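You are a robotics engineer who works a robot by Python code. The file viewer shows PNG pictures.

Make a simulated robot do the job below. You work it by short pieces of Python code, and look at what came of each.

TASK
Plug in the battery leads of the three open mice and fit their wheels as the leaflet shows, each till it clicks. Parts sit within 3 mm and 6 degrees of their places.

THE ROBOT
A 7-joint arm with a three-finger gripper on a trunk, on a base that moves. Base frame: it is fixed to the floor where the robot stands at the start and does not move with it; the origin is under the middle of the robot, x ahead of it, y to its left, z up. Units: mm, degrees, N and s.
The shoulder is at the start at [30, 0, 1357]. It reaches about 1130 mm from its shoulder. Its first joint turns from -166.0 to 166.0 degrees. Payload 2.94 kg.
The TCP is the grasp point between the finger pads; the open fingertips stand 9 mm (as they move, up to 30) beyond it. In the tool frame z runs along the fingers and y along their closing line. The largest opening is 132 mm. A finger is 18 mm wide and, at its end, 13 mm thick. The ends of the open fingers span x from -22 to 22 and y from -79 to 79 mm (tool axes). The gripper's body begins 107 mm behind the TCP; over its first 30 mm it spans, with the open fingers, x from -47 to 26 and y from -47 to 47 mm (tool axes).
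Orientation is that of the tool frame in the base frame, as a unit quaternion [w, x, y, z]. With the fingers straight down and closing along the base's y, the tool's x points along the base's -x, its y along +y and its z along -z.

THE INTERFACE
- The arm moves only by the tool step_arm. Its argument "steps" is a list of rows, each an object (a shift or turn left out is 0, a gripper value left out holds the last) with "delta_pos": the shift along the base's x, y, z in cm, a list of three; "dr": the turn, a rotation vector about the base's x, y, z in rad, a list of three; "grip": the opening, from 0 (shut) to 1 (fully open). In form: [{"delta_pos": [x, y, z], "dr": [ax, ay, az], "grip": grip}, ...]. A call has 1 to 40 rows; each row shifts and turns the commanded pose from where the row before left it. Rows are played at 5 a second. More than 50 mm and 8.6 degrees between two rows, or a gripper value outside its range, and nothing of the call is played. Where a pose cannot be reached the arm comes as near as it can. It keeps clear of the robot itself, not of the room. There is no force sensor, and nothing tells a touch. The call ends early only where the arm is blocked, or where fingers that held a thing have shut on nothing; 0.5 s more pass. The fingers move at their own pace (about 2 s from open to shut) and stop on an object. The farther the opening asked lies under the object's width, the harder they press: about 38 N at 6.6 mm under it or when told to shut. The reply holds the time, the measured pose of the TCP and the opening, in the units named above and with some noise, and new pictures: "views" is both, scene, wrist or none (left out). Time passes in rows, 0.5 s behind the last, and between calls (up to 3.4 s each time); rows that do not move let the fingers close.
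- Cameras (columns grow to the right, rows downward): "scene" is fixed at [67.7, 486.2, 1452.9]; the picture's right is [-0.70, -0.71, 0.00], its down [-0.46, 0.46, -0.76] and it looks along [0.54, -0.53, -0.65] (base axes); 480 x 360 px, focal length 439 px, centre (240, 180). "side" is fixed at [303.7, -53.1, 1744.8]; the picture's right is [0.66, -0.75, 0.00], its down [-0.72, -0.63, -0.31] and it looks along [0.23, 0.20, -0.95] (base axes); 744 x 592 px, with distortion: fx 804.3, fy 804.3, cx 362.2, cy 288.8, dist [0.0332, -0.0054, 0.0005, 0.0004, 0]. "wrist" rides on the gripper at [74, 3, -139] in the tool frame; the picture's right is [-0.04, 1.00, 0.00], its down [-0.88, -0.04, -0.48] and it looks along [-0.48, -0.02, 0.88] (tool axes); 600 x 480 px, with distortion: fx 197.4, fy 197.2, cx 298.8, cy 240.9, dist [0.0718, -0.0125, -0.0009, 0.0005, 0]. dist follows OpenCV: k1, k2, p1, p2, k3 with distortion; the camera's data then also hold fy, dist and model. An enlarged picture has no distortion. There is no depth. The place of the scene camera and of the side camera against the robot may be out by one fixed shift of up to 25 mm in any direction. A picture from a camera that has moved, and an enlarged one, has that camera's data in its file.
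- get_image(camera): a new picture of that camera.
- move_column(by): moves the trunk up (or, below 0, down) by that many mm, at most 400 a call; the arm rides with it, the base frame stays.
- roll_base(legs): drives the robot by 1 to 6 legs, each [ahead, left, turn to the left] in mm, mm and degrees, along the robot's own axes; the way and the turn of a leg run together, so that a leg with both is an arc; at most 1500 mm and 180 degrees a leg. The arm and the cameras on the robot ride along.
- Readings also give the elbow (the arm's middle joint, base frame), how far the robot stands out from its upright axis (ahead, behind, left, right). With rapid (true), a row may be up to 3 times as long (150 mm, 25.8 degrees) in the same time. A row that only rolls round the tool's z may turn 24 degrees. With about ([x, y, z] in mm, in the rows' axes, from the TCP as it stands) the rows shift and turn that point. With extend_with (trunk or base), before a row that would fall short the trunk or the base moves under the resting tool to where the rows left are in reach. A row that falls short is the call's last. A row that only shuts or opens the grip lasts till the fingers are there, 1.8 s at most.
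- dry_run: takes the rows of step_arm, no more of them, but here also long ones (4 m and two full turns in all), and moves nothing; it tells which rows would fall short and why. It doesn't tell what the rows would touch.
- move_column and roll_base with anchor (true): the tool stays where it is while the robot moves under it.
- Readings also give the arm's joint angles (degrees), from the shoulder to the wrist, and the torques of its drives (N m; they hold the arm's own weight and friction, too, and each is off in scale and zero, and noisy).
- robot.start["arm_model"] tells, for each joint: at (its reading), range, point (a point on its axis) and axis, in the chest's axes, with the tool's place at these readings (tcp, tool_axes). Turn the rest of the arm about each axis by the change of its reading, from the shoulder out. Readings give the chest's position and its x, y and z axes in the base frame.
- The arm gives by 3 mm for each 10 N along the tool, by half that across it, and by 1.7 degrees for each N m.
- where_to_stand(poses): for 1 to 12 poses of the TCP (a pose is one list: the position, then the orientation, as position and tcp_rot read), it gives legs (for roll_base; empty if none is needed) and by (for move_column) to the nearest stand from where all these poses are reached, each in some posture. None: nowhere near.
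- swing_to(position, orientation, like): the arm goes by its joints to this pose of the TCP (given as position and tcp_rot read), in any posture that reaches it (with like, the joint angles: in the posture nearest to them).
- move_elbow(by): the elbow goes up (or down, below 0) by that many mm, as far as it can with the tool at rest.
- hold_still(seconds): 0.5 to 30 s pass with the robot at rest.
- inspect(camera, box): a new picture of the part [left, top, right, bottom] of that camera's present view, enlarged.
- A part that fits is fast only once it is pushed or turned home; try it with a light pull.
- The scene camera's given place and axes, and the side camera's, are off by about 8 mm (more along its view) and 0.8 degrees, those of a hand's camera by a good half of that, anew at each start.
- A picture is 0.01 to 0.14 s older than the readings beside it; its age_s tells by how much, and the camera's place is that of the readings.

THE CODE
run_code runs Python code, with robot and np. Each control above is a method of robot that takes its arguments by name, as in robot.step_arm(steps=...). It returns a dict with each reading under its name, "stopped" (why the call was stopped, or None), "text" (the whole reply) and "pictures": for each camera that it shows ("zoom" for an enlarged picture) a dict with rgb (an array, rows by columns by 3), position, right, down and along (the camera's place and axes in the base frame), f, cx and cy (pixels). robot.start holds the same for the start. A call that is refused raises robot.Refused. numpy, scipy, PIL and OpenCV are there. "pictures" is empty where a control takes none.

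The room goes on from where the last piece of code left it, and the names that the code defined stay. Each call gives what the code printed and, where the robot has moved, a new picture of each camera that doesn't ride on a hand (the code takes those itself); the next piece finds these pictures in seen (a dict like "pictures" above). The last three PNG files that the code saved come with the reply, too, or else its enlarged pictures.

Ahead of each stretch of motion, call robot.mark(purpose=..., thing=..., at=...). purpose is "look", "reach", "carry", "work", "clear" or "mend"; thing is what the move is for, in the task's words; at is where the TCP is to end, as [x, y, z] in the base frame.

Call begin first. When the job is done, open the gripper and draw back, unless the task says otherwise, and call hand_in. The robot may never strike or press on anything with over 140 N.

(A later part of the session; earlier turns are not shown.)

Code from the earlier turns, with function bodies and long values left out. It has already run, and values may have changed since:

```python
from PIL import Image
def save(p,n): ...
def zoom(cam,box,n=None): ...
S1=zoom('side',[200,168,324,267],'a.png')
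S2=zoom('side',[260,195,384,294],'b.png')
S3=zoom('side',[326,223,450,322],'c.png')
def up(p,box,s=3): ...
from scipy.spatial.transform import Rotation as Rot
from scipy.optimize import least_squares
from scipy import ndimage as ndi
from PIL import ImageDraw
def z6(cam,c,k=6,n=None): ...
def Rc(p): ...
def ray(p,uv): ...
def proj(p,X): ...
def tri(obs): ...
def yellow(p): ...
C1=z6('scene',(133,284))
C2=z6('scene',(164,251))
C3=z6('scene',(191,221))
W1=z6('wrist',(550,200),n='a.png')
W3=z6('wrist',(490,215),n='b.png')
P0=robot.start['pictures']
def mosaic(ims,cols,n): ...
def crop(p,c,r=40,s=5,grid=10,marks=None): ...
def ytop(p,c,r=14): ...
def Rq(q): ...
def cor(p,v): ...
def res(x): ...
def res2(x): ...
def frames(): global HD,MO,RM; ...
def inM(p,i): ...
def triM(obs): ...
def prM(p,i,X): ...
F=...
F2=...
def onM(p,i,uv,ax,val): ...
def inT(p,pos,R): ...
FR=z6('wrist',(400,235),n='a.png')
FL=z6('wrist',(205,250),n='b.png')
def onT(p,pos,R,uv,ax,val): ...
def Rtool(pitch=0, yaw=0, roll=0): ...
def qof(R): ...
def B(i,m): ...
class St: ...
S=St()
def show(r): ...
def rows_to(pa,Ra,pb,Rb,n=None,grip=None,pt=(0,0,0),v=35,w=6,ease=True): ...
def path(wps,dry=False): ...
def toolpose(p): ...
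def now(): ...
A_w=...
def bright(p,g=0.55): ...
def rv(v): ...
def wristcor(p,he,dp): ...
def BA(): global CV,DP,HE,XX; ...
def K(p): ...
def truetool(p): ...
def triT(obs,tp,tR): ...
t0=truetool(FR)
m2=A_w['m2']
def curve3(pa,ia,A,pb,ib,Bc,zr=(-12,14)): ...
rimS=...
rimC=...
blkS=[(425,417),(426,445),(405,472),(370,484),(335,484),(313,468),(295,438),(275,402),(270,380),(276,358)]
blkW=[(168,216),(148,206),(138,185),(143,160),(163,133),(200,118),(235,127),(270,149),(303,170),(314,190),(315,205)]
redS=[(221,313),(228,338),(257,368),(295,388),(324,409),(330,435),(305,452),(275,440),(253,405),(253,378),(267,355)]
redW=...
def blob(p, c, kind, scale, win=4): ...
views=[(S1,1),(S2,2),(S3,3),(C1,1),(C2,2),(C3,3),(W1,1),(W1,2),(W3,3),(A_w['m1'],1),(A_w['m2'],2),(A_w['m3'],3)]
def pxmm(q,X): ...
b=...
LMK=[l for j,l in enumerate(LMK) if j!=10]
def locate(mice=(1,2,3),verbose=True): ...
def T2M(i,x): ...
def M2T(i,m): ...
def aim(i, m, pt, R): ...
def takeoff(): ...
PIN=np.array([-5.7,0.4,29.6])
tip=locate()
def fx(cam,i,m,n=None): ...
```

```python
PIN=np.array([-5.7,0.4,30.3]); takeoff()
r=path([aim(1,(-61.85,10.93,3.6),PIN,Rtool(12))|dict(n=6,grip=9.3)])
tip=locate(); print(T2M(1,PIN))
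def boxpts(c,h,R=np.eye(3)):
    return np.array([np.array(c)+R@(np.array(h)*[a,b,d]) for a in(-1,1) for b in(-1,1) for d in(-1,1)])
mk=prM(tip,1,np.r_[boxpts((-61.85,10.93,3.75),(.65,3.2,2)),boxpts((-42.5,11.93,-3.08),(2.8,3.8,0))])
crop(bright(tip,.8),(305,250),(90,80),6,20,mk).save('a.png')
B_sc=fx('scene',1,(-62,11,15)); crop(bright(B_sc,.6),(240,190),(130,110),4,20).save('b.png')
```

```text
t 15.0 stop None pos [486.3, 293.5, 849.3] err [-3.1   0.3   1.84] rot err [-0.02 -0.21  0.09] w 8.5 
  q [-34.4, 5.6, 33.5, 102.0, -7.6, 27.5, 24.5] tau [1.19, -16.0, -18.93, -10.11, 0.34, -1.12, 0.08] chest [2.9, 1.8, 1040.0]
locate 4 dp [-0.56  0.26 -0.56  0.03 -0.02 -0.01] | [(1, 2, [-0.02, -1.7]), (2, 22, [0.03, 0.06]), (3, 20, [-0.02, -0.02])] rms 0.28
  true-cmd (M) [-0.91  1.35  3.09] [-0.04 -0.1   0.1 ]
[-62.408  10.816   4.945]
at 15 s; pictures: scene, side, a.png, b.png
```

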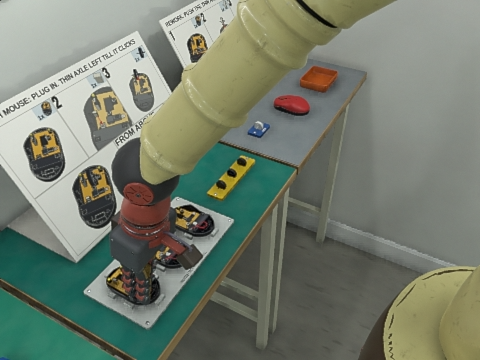

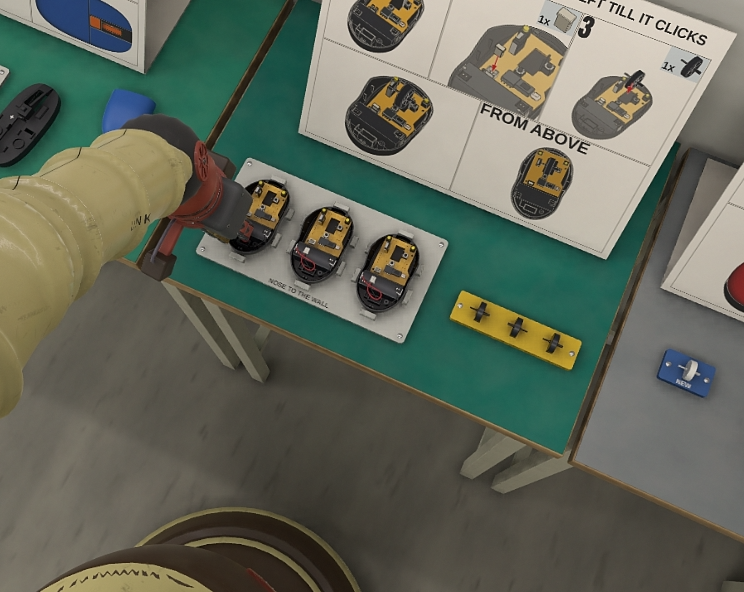

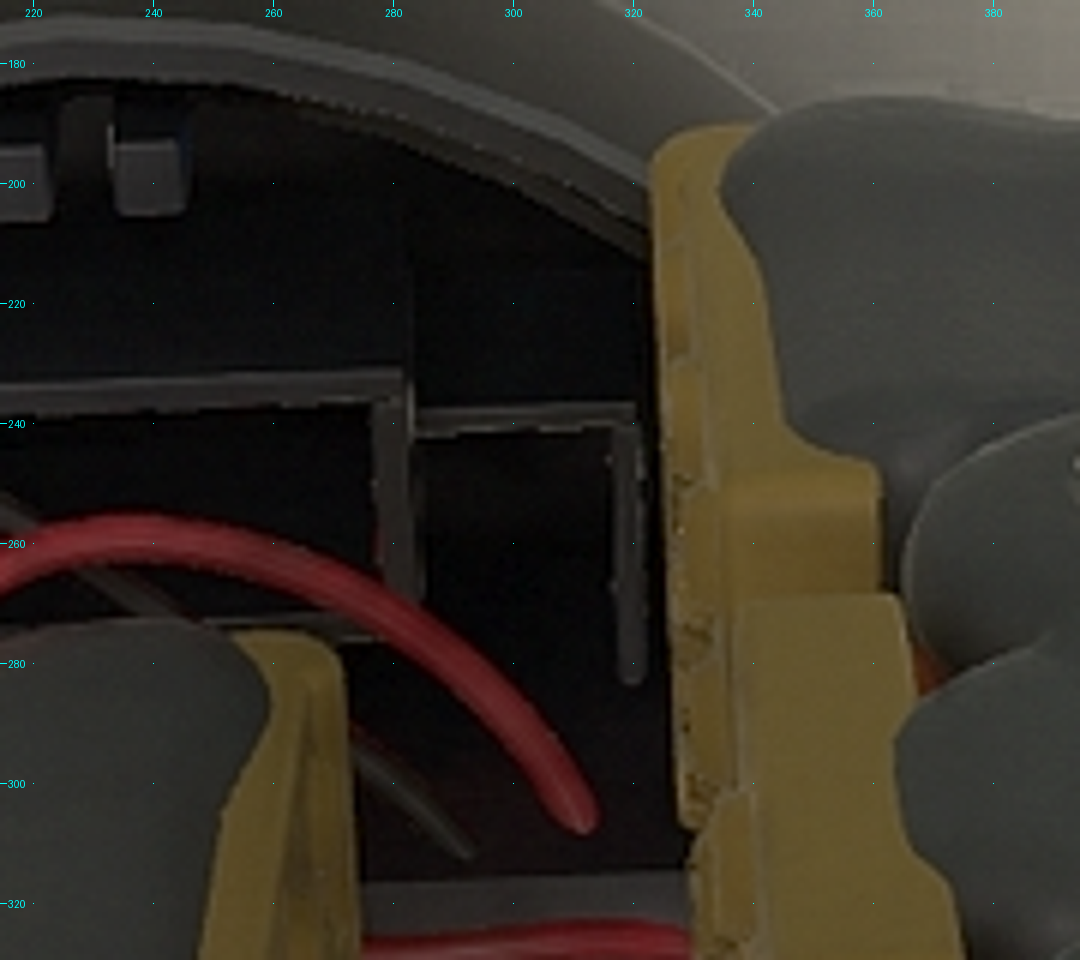

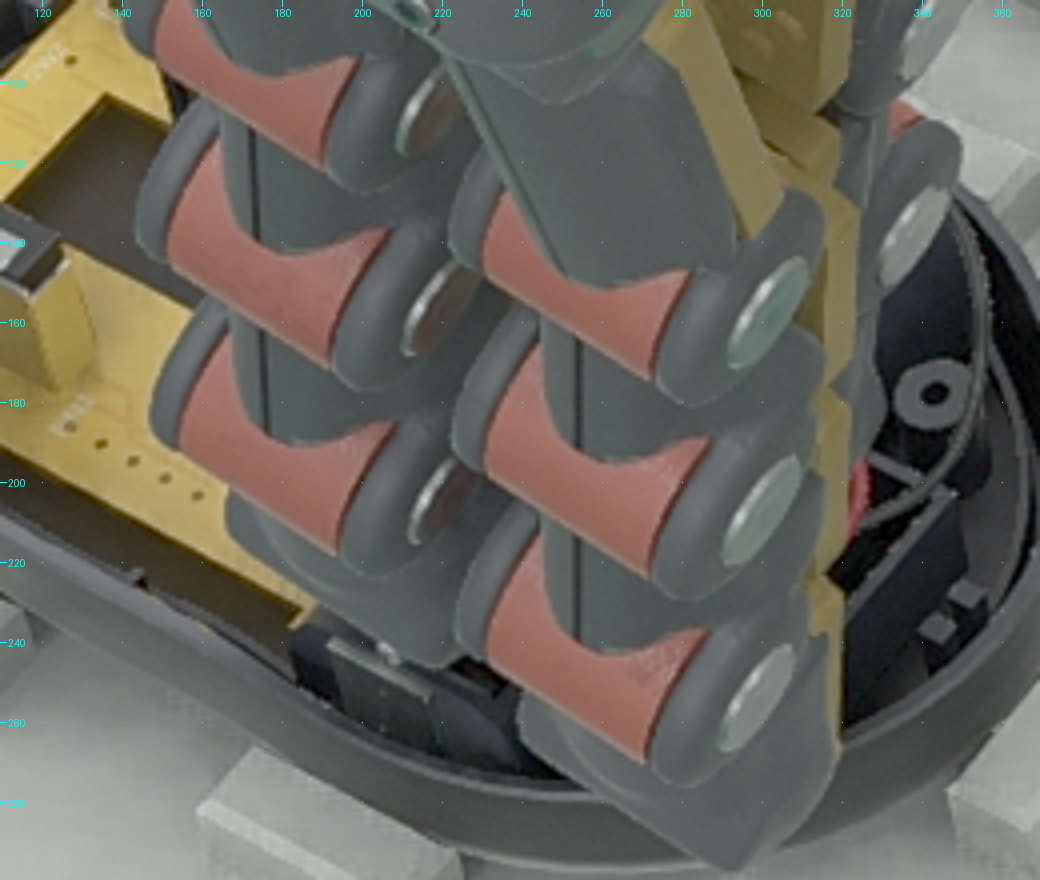

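```python
def mousecheck(i,cams=('side','scene')):
    for cam in cams:
        p=fx(cam,i,(-35,0,0)); q=inM(p,i); out=[]
        for kind,X in LMK:
            c=proj(q,X)[0]-.5; b=blob(p,c,kind,pxmm(q,X),5)
            if b is not None: out.append((kind,((b-c)/pxmm(q,X)).round(2).tolist()))
        print(cam,out)
mousecheck(1)
def wz(uv=(297,232)):
    p=z6('wrist',uv); p['pose']=S.n; return p
tip=wz()
mk=prM(tip,1,np.r_[boxpts((-61.85,10.93,3.75),(.65,3.2,2)),boxpts((-42.5,11.93,-3.08),(2.8,3.8,0))])
crop(bright(tip,.7),(305,250),(70,80),6,20,mk).save('a.png')
B_sd=fx('side',1,(-50,0,0),'b.png')
```

```text
side [('Y', [0.5, -0.4]), ('Y', [0.33, -0.23]), ('V', [0.26, -0.45]), ('V', [0.17, -0.35]), ('V', [0.15, -0.34]), ('V', [0.22, -0.33]), ('W', [-0.14, -0.5]), ('W', [-0.14, -0.48])]
scene [('Y', [-0.34, -0.28]), ('Y', [-0.85, 0.05]), ('V', [-0.47, -0.2]), ('V', [-0.48, -0.19]), ('V', [-0.45, -0.2]), ('V', [-0.4, -0.24])]
at 15 s; pictures: a.png, b.png
```

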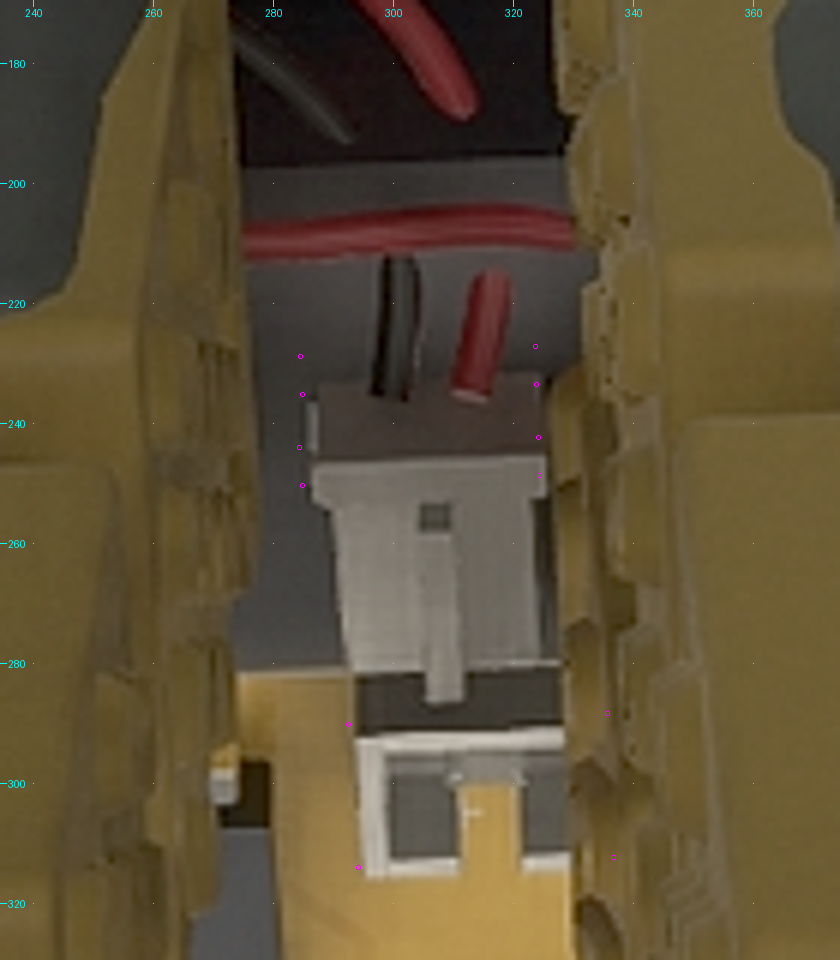

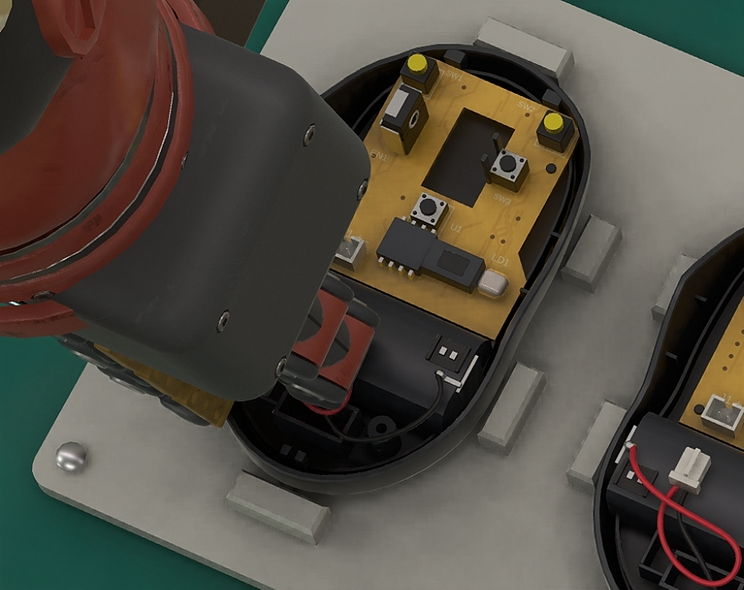

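```python
def stretch(p,lo,hi):
    q=dict(p); q['rgb']=np.clip((p['rgb'].astype(float)-lo)/(hi-lo)*255,0,255).astype(np.uint8); return q
def gridM(p,i,v):
    return prM(p,i,[(u,v,z) for u in(-68.5,-66,-62,-58,-54,-51,-48.6) for z in (2,-2)])
mosaic([crop(stretch(C1,10,110),(238,262),(42,30),8,10,gridM(C1,1,25.3)),crop(stretch(W1,5,90),(392,195),(42,38),8,10,gridM(W1,1,-25.3)),
 crop(stretch(A_w['m3'],5,90),(372,190),(55,55),6,10,gridM(A_w['m3'],3,25.3)),crop(stretch(C1,10,110),(345,135),(42,30),8,10,gridM(C1,1,-25.3))],2,'a.png')
p=zoom('side',[385,120,425,152]); save(stretch(p,10,140),'b.png')
p=zoom('side',[470,75,535,127]); save(stretch(p,20,120),'c.png')
```

```text
at 15 s; pictures: a.png, b.png, c.png
```

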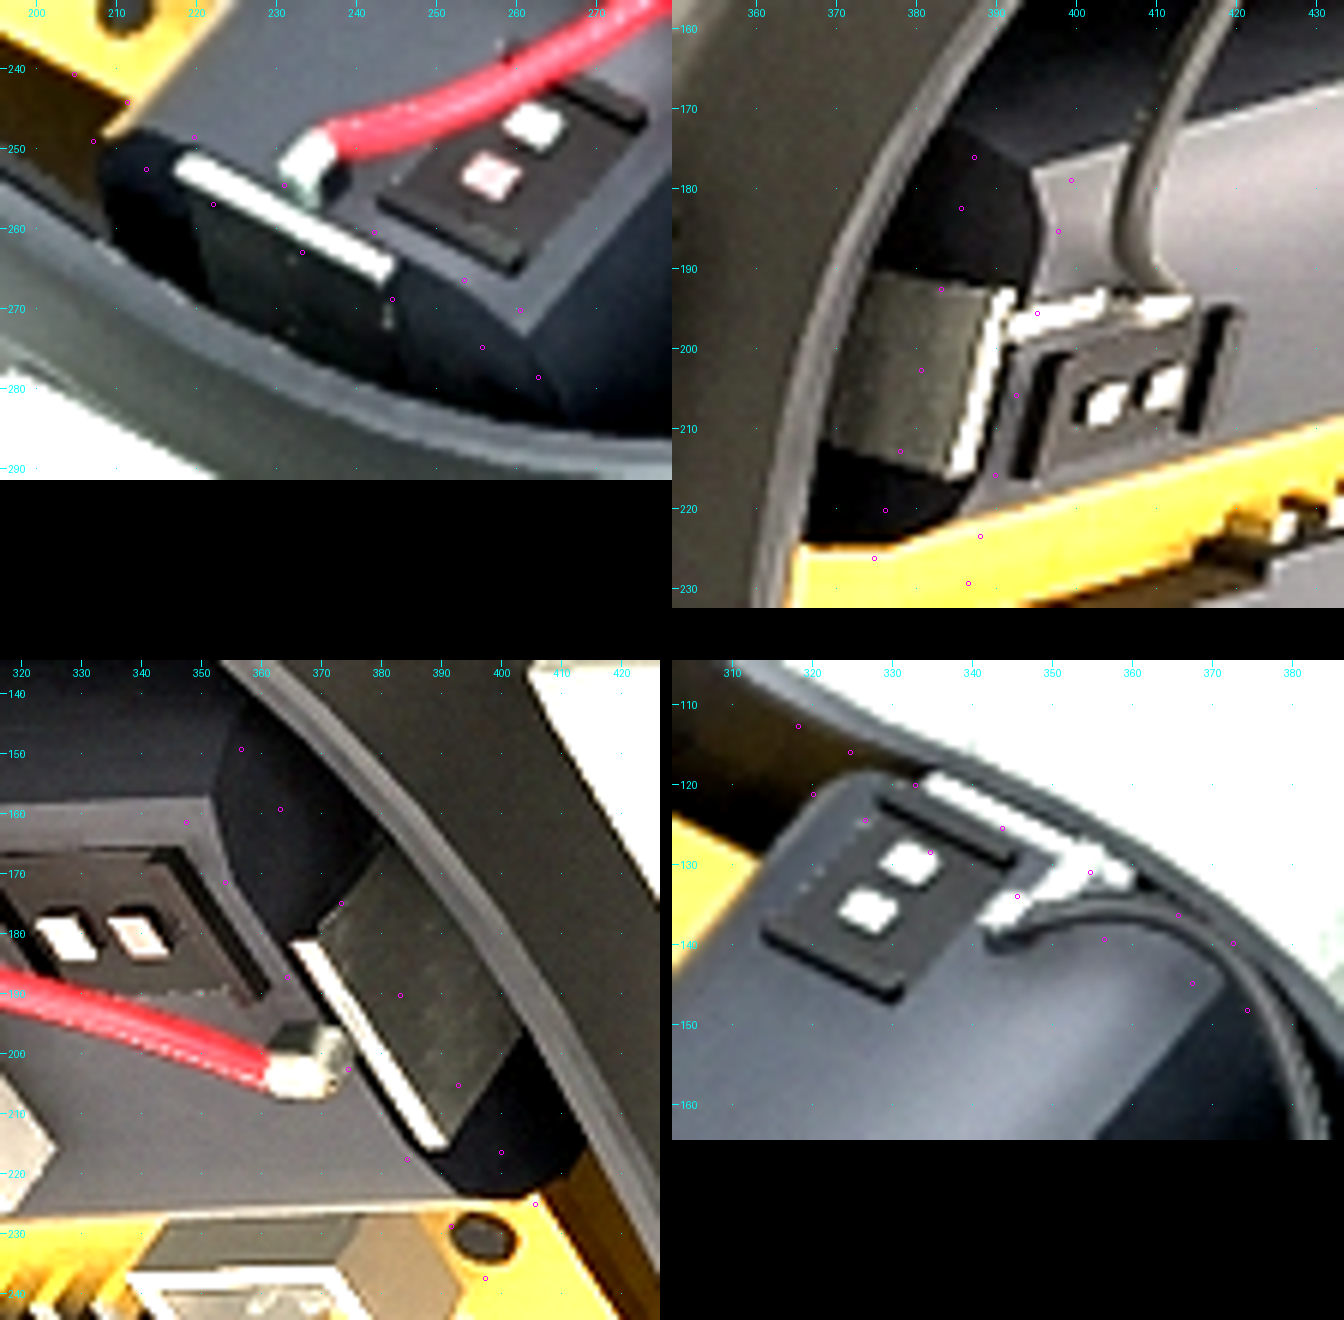

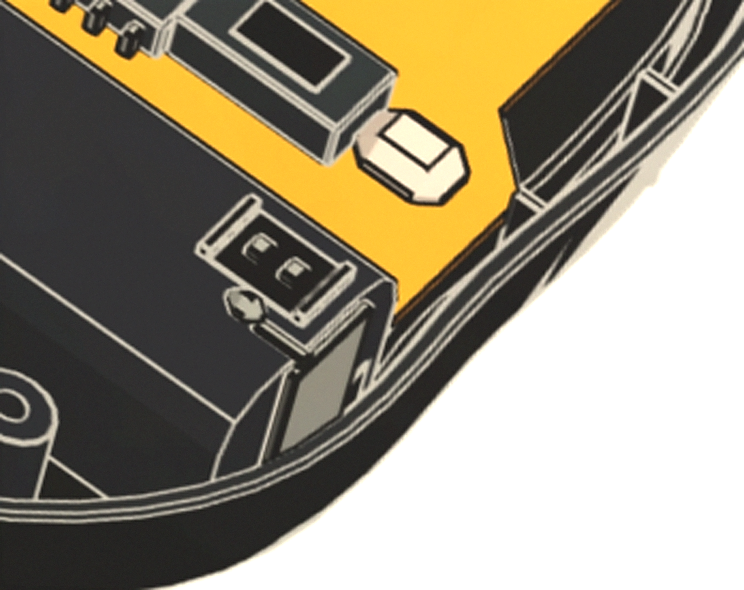

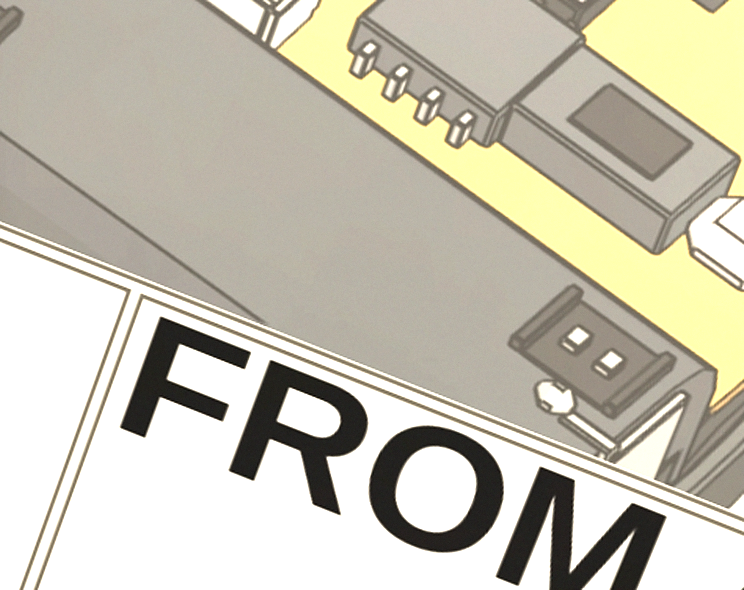

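```python
MP={i:np.zeros(6) for i in (1,2,3)}; MC=np.array([-42,0,-8.])
def MF(i):
    R=rv(MP[i][3:]); return MO[i]+RM@(MC+MP[i][:3]-R@MC),RM@R
def B(i,m):
    o,R=MF(i); return o+R@np.array(m,float)
def inM(p,i):
    o,R=MF(i); q=dict(K(p)); q['position']=R.T@(q['position']-o)
    for a in('right','down','along'): q[a]=R.T@q[a]
    return q
def T2M(i,x):
    o,R=MF(i); return R.T@(S.tp+S.tR@np.array(x,float)-o)
def locate(cur=1,verbose=True,tilt=.03):
    S.n+=1; n=S.n; DP[n]=np.array([-.2,-.2,0,0,0,0])
    wf=robot.get_image(camera='wrist')['pictures']['wrist']; wf['cam']='wrist'; wf['pose']=n
    pics=[]
    for i in (1,2,3):
        for c in ([-12,0,-4],[-48,0,-3]):
            uv=prM(wf,i,c)[0]
            if 5<uv[0]<595 and 5<uv[1]<400:
                p=z6('wrist',uv); p['pose']=n; pics.append((p,i))
    S.sd=fx('side',cur,(-38,3,2)); S.sc=fx('scene',cur,(-38,3,2)); pics+=[(S.sd,cur),(S.sc,cur)]
    m0=MP[cur].copy()*[1,1,0,0,0,1]
    def solve(obs,sp,fm):
        def res(d):
            DP[n]=d[:6]; MP[cur]=d[6:]; q={id(p):inM(p,i) for p,i in pics}
            return np.concatenate([(proj(q[id(p)],X)[0]-.5-b)/sg for p,i,X,b,sg in obs]+[d[:3]/1.,d[3:6]/sp,(d[6:]-m0)/np.array([.4,.4,tilt,tilt,tilt,.5])/fm])
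        s=least_squares(res,np.r_[DP[n],MP[cur]],loss='soft_l1'); res(s.x); return s.fun[:-12].reshape(-1,2)*np.array([o[4] for o in obs])[:,None]
    for stage,win in enumerate((12,6,3)):
        obs=[]
        for p,i in pics:
            q=inM(p,i)
            for kind,X in LMK:
                if stage==0 and kind!='Y': continue
                c=proj(q,X)[0]-.5; b=blob(p,c,kind,pxmm(q,X),win if p['cam']=='wrist' or stage==0 else min(win,4))
                if b is not None and np.hypot(*(b-c))<(win+6,win,1.2)[stage]: obs.append((p,i,X,np.array(b),.5 if kind=='W' else .25))
        e=solve(obs,(.06,.1,.15)[stage],1)
    tp,tR=truetool(wf); S.tp,S.tR,S.wf,S.pics=tp,tR,wf,pics; S.tip=wz()
    if verbose:
        print('locate',n,'dp',DP[n].round(2),'mouse',MP[cur].round(2),[(i,sum(o[1]==i for o in obs)) for i in (1,2,3)],'rms',np.sqrt((e**2).mean()).round(2))
        print('  true-cmd (M)',(RM.T@(tp+tR@[0,0,30]-S.pos-S.R@[0,0,30])).round(2),(RM.T@np.degrees(Rot.from_matrix(tR@S.R.T).as_rotvec())).round(2))
    return S.tip
PIN=np.array([-6.5,0.4,31.4])
locate(1,tilt=.3); print(T2M(1,PIN),T2M(1,(22,4.7,31.4)))
r=path([aim(1,(-61.85,10.93,2.8),PIN,Rtool(9))|dict(n=4)])
tip=locate(1,tilt=.3); print(T2M(1,PIN),T2M(1,(22,4.7,31.4)))
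mk=prM(tip,1,np.r_[boxpts((-61.85,10.93,3.75),(.65,3.2,2)),boxpts((-42.5,11.93,-3.08),(2.8,3.8,0))])
crop(bright(tip,.7),(305,250),(70,80),6,20,mk).save('a.png')
```

```text
locate 5 dp [-0.53  0.26 -0.47  0.04  0.01 -0.02] mouse [ 0.48  0.12  0.03 -0.29  0.1  -0.46] [(1, 16), (2, 23), (3, 20)] rms 0.11
  true-cmd (M) [-0.89  1.35  3.17] [-0.02 -0.07  0.1 ]
[-61.974  10.482   4.1  ] [-89.899  14.552  -1.762]
t 16.2 stop None pos [489.9, 292.8, 849.8] err [-0.5  -1.03  1.59] rot err [-0.27 -0.34  0.13] w 8.5 
  q [-34.0, 7.3, 32.3, 100.4, -5.4, 31.3, 22.0] tau [1.74, -17.76, -18.39, -8.9, 0.45, -0.66, 0.17] chest [3.5, 2.0, 1040.0]
locate 6 dp [-0.15  0.25 -0.11  0.08 -0.   -0.02] mouse [ 0.79  0.35  0.1  -0.29  0.05 -0.73] [(1, 17), (2, 23), (3, 22)] rms 0.13
  true-cmd (M) [-0.41  0.72  2.97] [-0.25 -0.19  0.07]
[-62.241   9.846   3.98 ] [-90.448  13.761  -0.464]
at 16 s; pictures: scene, side, a.png
```

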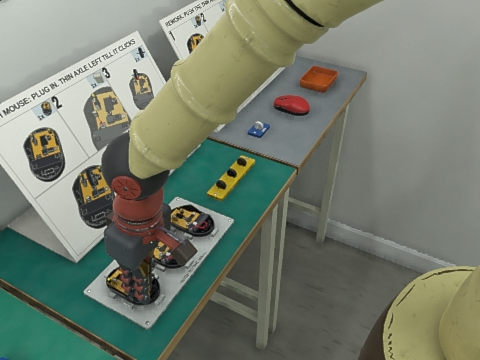

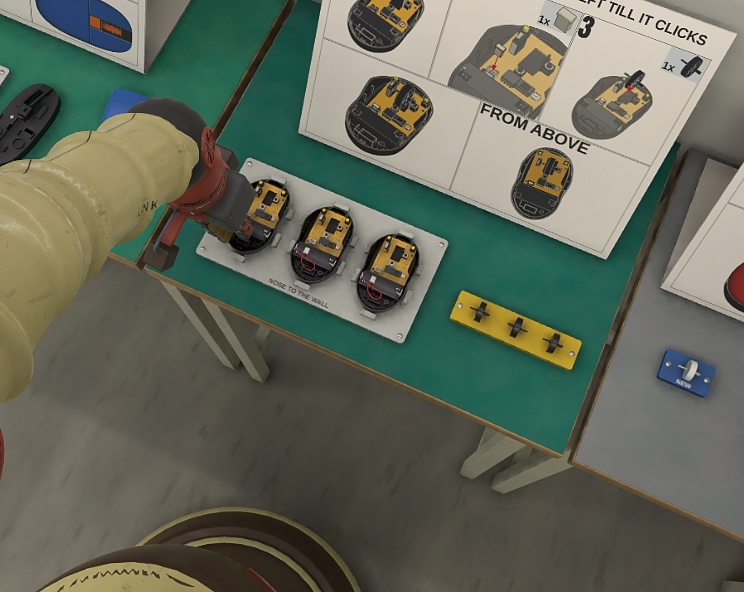

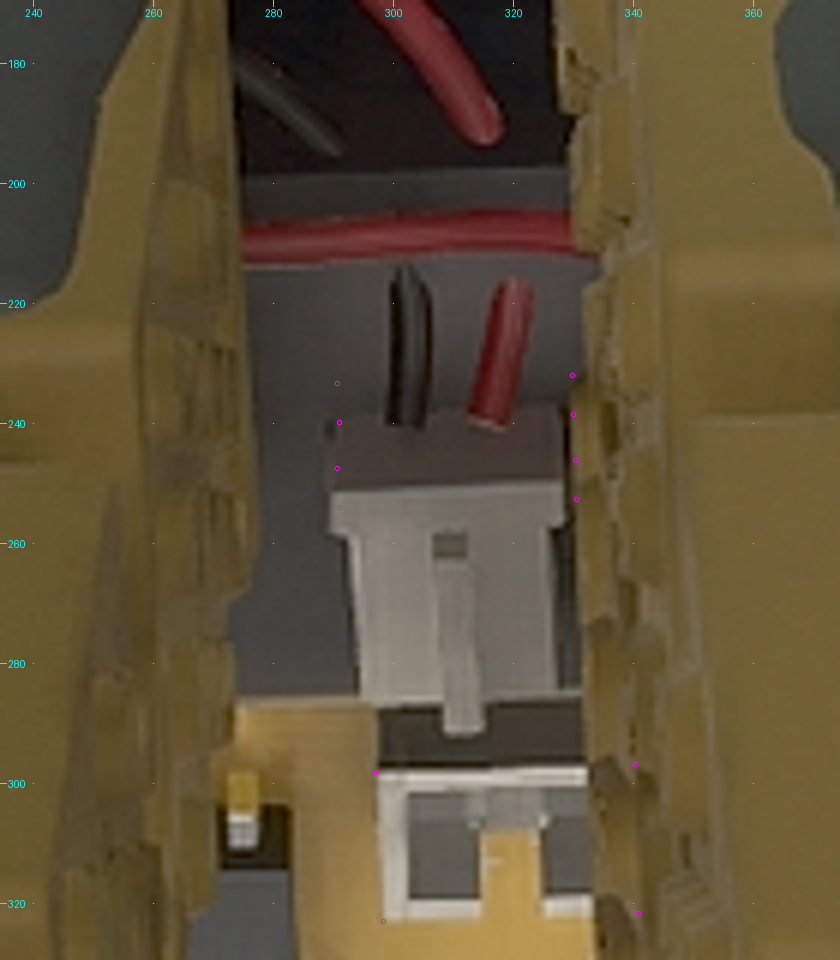

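```python
def prT(p,X): return proj(inT(K(p),S.tp,S.tR),np.array(X,float))-.5
pts=[(x,y,31.4) for x in(22,4.8,-3.5,-21.1) for y in (4.8,17.8)]
crop(stretch(S.sc,10,150),prT(S.sc,(0,15,28))[0],(100,65),6,10,prT(S.sc,pts)).save('a.png')
pts=[(x,y,31.4) for x in(8.7,-8.8) for y in (-4,-17)]
crop(stretch(S.sd,10,150),prT(S.sd,(0,-15,28))[0],(90,80),5,10,prT(S.sd,pts)).save('b.png')
p=wz((297,218)); crop(stretch(p,5,130),(300,240),(170,130),3,20,prT(p,[(22,4.8,31.4),(22,17.8,31.4),(8.7,-4,31.4),(8.7,-17,31.4),(-8.8,-4,31.4),(-3.5,4.8,31.4),(4.8,4.8,31.4)])).save('c.png')
```

```text
at 16 s; pictures: a.png, b.png, c.png
```

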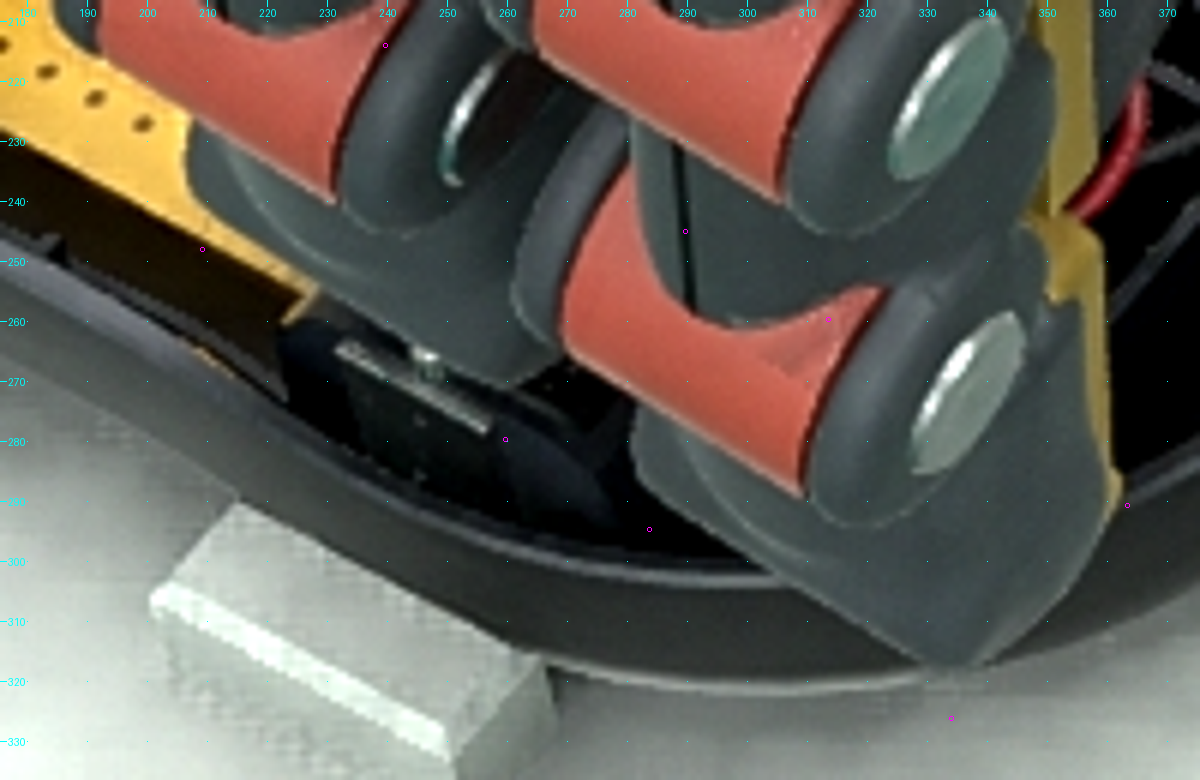

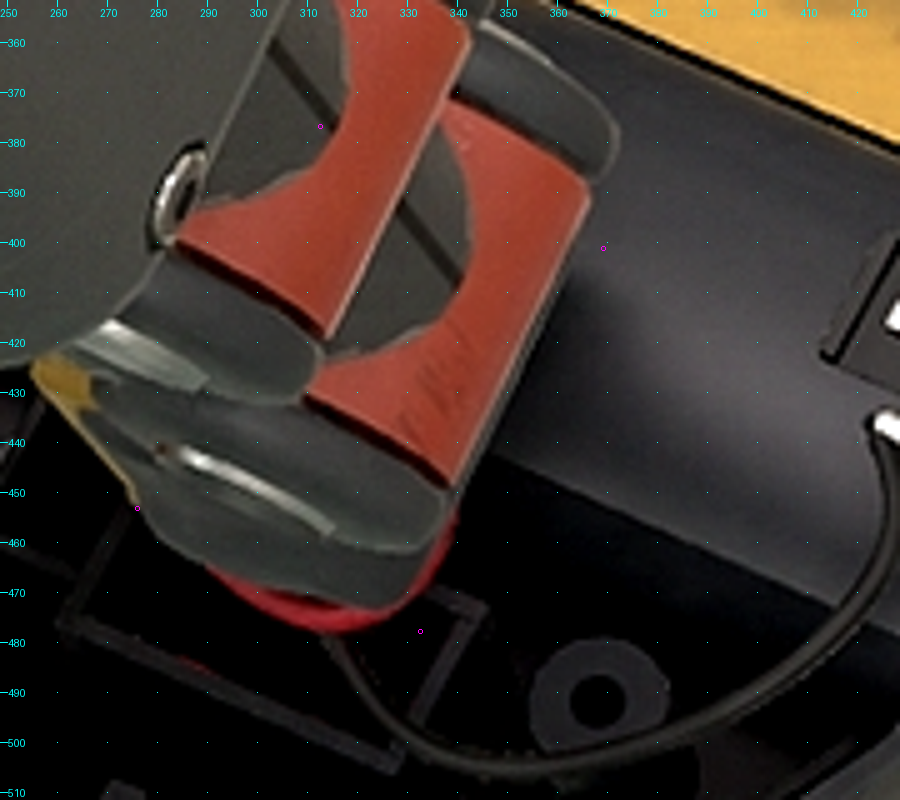

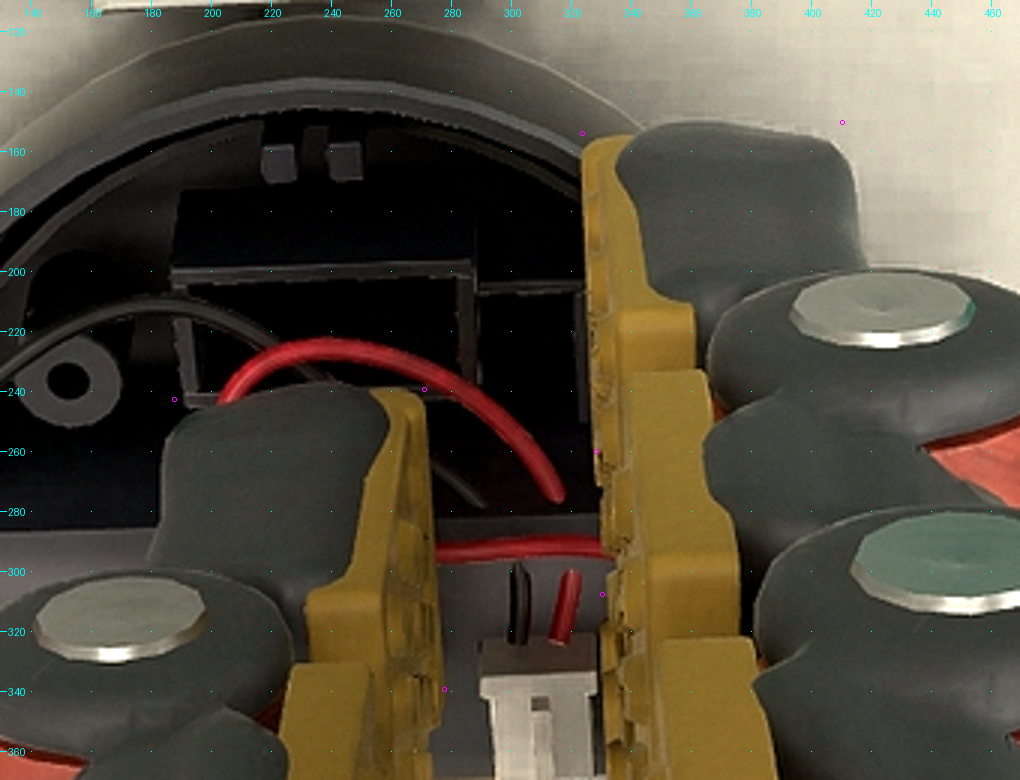

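```python
def nudge(d,n=2,grip=None,rot=None,pt=(0,0,30)):
    pt=np.array(pt,float); R=S.R if rot is None else RM@rv(rot)@RM.T@S.R
    return path([dict(p=S.pos+S.R@pt+RM@np.array(d,float)-R@pt,R=R,pt=pt,n=n,grip=grip)])
r=nudge((0.7,0.8,-1.0))
tip=locate(1,tilt=.3); print(T2M(1,PIN),T2M(1,(22,4.7,31.4)))
mk=prM(tip,1,np.r_[boxpts((-61.85,10.93,3.75),(.65,3.2,2)),boxpts((-42.5,11.93,-3.08),(2.8,3.8,0))])
crop(bright(tip,.7),(305,250),(70,80),6,20,mk).save('a.png')
```

```text
t 16.8 stop None pos [490.0, 295.4, 849.4] err [-0.85  0.61  2.19] rot err [-0.27 -0.34  0.13] w 8.5 
  q [-34.1, 7.4, 32.3, 100.3, -5.4, 31.3, 22.1] tau [0.77, -16.7, -18.22, -9.0, 0.26, -0.82, 0.15] chest [3.2, 1.8, 1040.0]
locate 7 dp [ 2.3   0.54  1.25 -0.03  0.01 -0.06] mouse [ 0.8   0.38  0.09 -0.25  0.08 -0.75] [(1, 16), (2, 25), (3, 20)] rms 0.09
  true-cmd (M) [-0.87  0.6   3.56] [-0.26 -0.17  0.06]
[-62.028  10.499   3.565] [-90.234  14.409  -0.892]
at 17 s; pictures: scene, side, a.png
```

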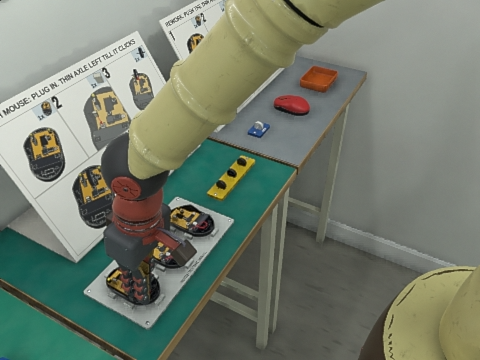

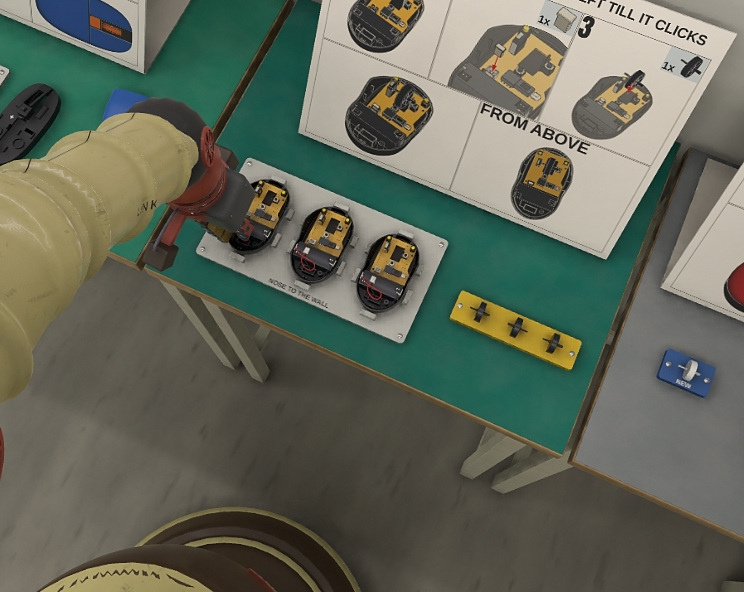

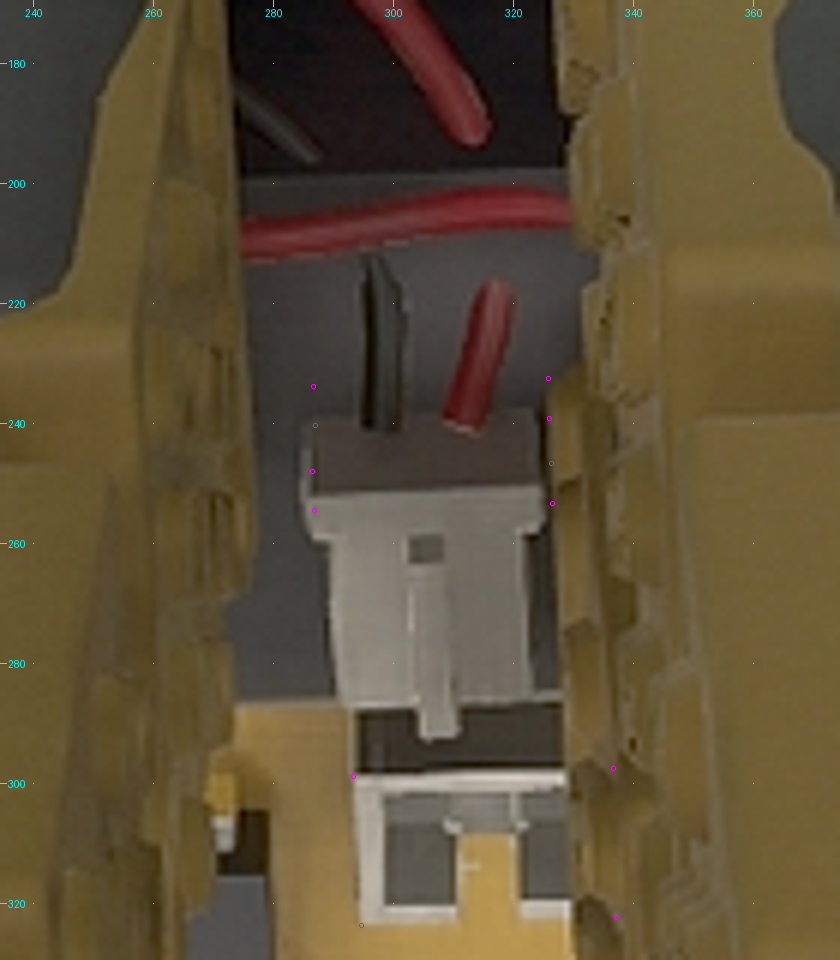

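```python
def grip(w,extra=0):
    r=robot.step_arm(steps=[{'grip':w/132}]+[{}]*extra); show(r); return r
r=grip(4.8,2)
tip=locate(1,tilt=.3); print(T2M(1,PIN))
mk=prM(tip,1,np.r_[boxpts((-61.85,10.93,3.75),(.65,3.2,2)),boxpts((-42.5,11.93,-3.08),(2.8,3.8,0))])
crop(bright(tip,.7),(305,250),(70,80),6,20,mk).save('a.png')
```

```text
t 18.0 stop None pos [490.0, 295.8, 849.4] err [-0.85  1.01  2.19] rot err [-0.29 -0.22  0.13] w 6.4 
  q [-34.0, 7.5, 32.3, 100.2, -5.2, 31.4, 21.9] tau [1.97, -17.12, -18.11, -9.15, 0.17, -0.77, 0.17] chest [3.2, 2.1, 1039.9]
locate 8 dp [ 0.35  0.75  1.46  0.02 -0.04 -0.05] mouse [ 0.8   0.34  0.04 -0.2   0.09 -0.78] [(1, 18), (2, 23), (3, 20)] rms 0.11
  true-cmd (M) [-0.86  0.97  3.57] [-0.23 -0.05  0.06]
[-62.039  10.913   3.599]
at 18 s; pictures: scene, side, a.png
```

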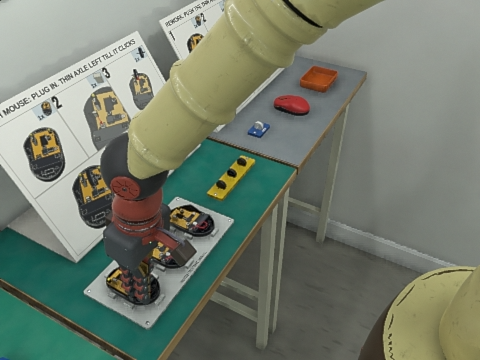

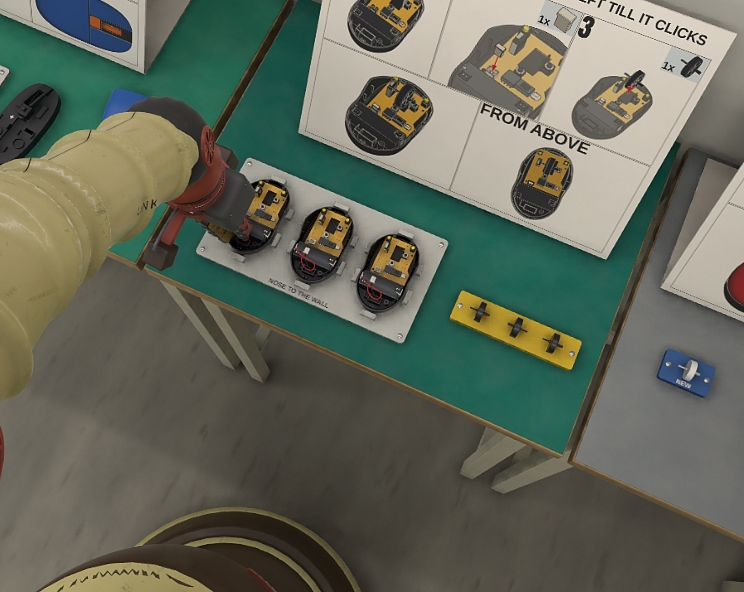

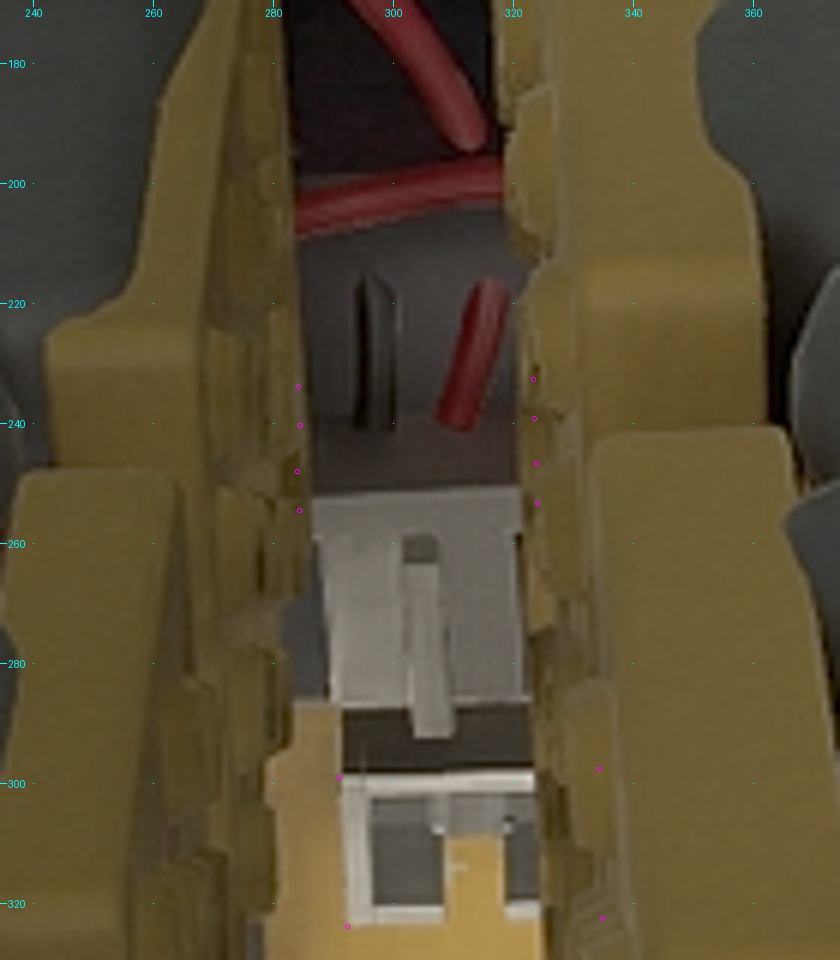

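```python
PLUG=[((-3.1,0,0),(3.1,2.7,1.7)),((-6.85,0,0),(.65,3.2,2.0)),((-2.8,0,2.3),(2.8,.6,.6))]
def edges(bx):
    E=[]
    for c,h in bx:
        P=boxpts(c,h)
        E+=[(P[i],P[j]) for i in range(8) for j in range(i) if bin(i^j).count('1')==1]
    return np.array(E)
PE=edges(PLUG); SE=edges([((-42.5,11.95,-3.08),(2.8,3.8,0)),((-42.5,11.95,-3.08),(2.1,3.1,0))])
def cropl(p,c,r,s,lines=(),grid=20):
    im=crop(p,c,r,s,grid); rx,ry=(r,r) if np.isscalar(r) else r
    l,t=int(round(c[0]-rx)),int(round(c[1]-ry)); d=ImageDraw.Draw(im)
    for uv,col in lines:
        for a,b in ((uv-[l,t]+.5)*s).reshape(-1,2,2): d.line([*a,*b],fill=col)
    return im
def setplug(i,m,Rm=np.eye(3)):
    o,R=MF(i); S.pp=M2T(i,m); S.pR=S.tR.T@R@Rm
def plugM(i):
    o,R=MF(i); return T2M(i,S.pp),R.T@S.tR@S.pR
def plugview(i,n='a.png',r=(45,55),s=6,g=.7):
    E=PE.reshape(-1,3)@S.pR.T+S.pp; c=S.pp+S.pR@[-3.7,0,0]; ims=[]
    for ov in (0,1):
      for p,k in ((S.tip,1),(S.sd,1),(S.sc,1.5)):
        ims.append(cropl(bright(p,g),prT(p,c)[0],(int(r[0]/k),int(r[1]/k)),int(s*k),[(prT(p,E),(255,0,255)),(prM(p,i,SE.reshape(-1,3)),(0,255,0))] if ov else []))
    mosaic(ims,3,n); m,R=plugM(i); print('plug nose',m.round(2),'yaw,pitch,roll',Rot.from_matrix(R).as_euler('ZYX',degrees=True).round(1))
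setplug(1,(-54.45,11.0,3.6)); print(S.pp,S.pR); plugview(1,'a.png',(36,44)); G1=S.tip
S.off=RM@np.array([-.7,1.0,2.6])
robot.mark(purpose='carry',thing='battery lead plug of the left mouse',at=B(1,(-30,12,30)).tolist())
r=path([aim(1,(-61.5,10.93,8),PIN,Rtool(8))|dict(n=3),aim(1,(-56,11.3,14),PIN,Rtool(-25))|dict(n=9)])
tip=locate(1,tilt=.3); print(T2M(1,PIN)); plugview(1,'b.png',(36,44))
mosaic([Image.fromarray(bright(p,.7)['rgb']) for p in (S.tip,S.sd,S.sc)],2,'c.png')
```

```text
[-13.998   0.374  32.575] [[-0.988 -0.014 -0.155]
 [-0.015  1.     0.003]
 [ 0.155  0.006 -0.988]]
plug nose [-54.45  11.     3.6 ] yaw,pitch,roll [0. 0. 0.]
t 20.8 stop None pos [513.0, 304.8, 860.3] err [-1.39  2.82  0.6 ] rot err [-0.1   0.05  0.11] w 6.4 
  q [-29.5, 32.4, 20.5, 75.2, 5.8, 76.3, 10.3] tau [0.8, -27.85, -20.95, -10.14, 0.51, 0.79, 0.1] chest [4.9, 3.0, 1038.9]
locate 9 dp [ 3.18 -0.2   0.32  0.03  0.02 -0.02] mouse [ 1.62  1.23 -2.   -0.04  0.06 -1.53] [(1, 3), (2, 21), (3, 19)] rms 0.29
  true-cmd (M) [1.81 2.19 1.75] [0.   0.14 0.15]
[-54.463  11.547  15.153]
plug nose [-48.19  11.73  10.89] yaw,pitch,roll [ 0.8 34.2 -0.5]
at 21 s; pictures: scene, side, a.png, b.png, c.png
```

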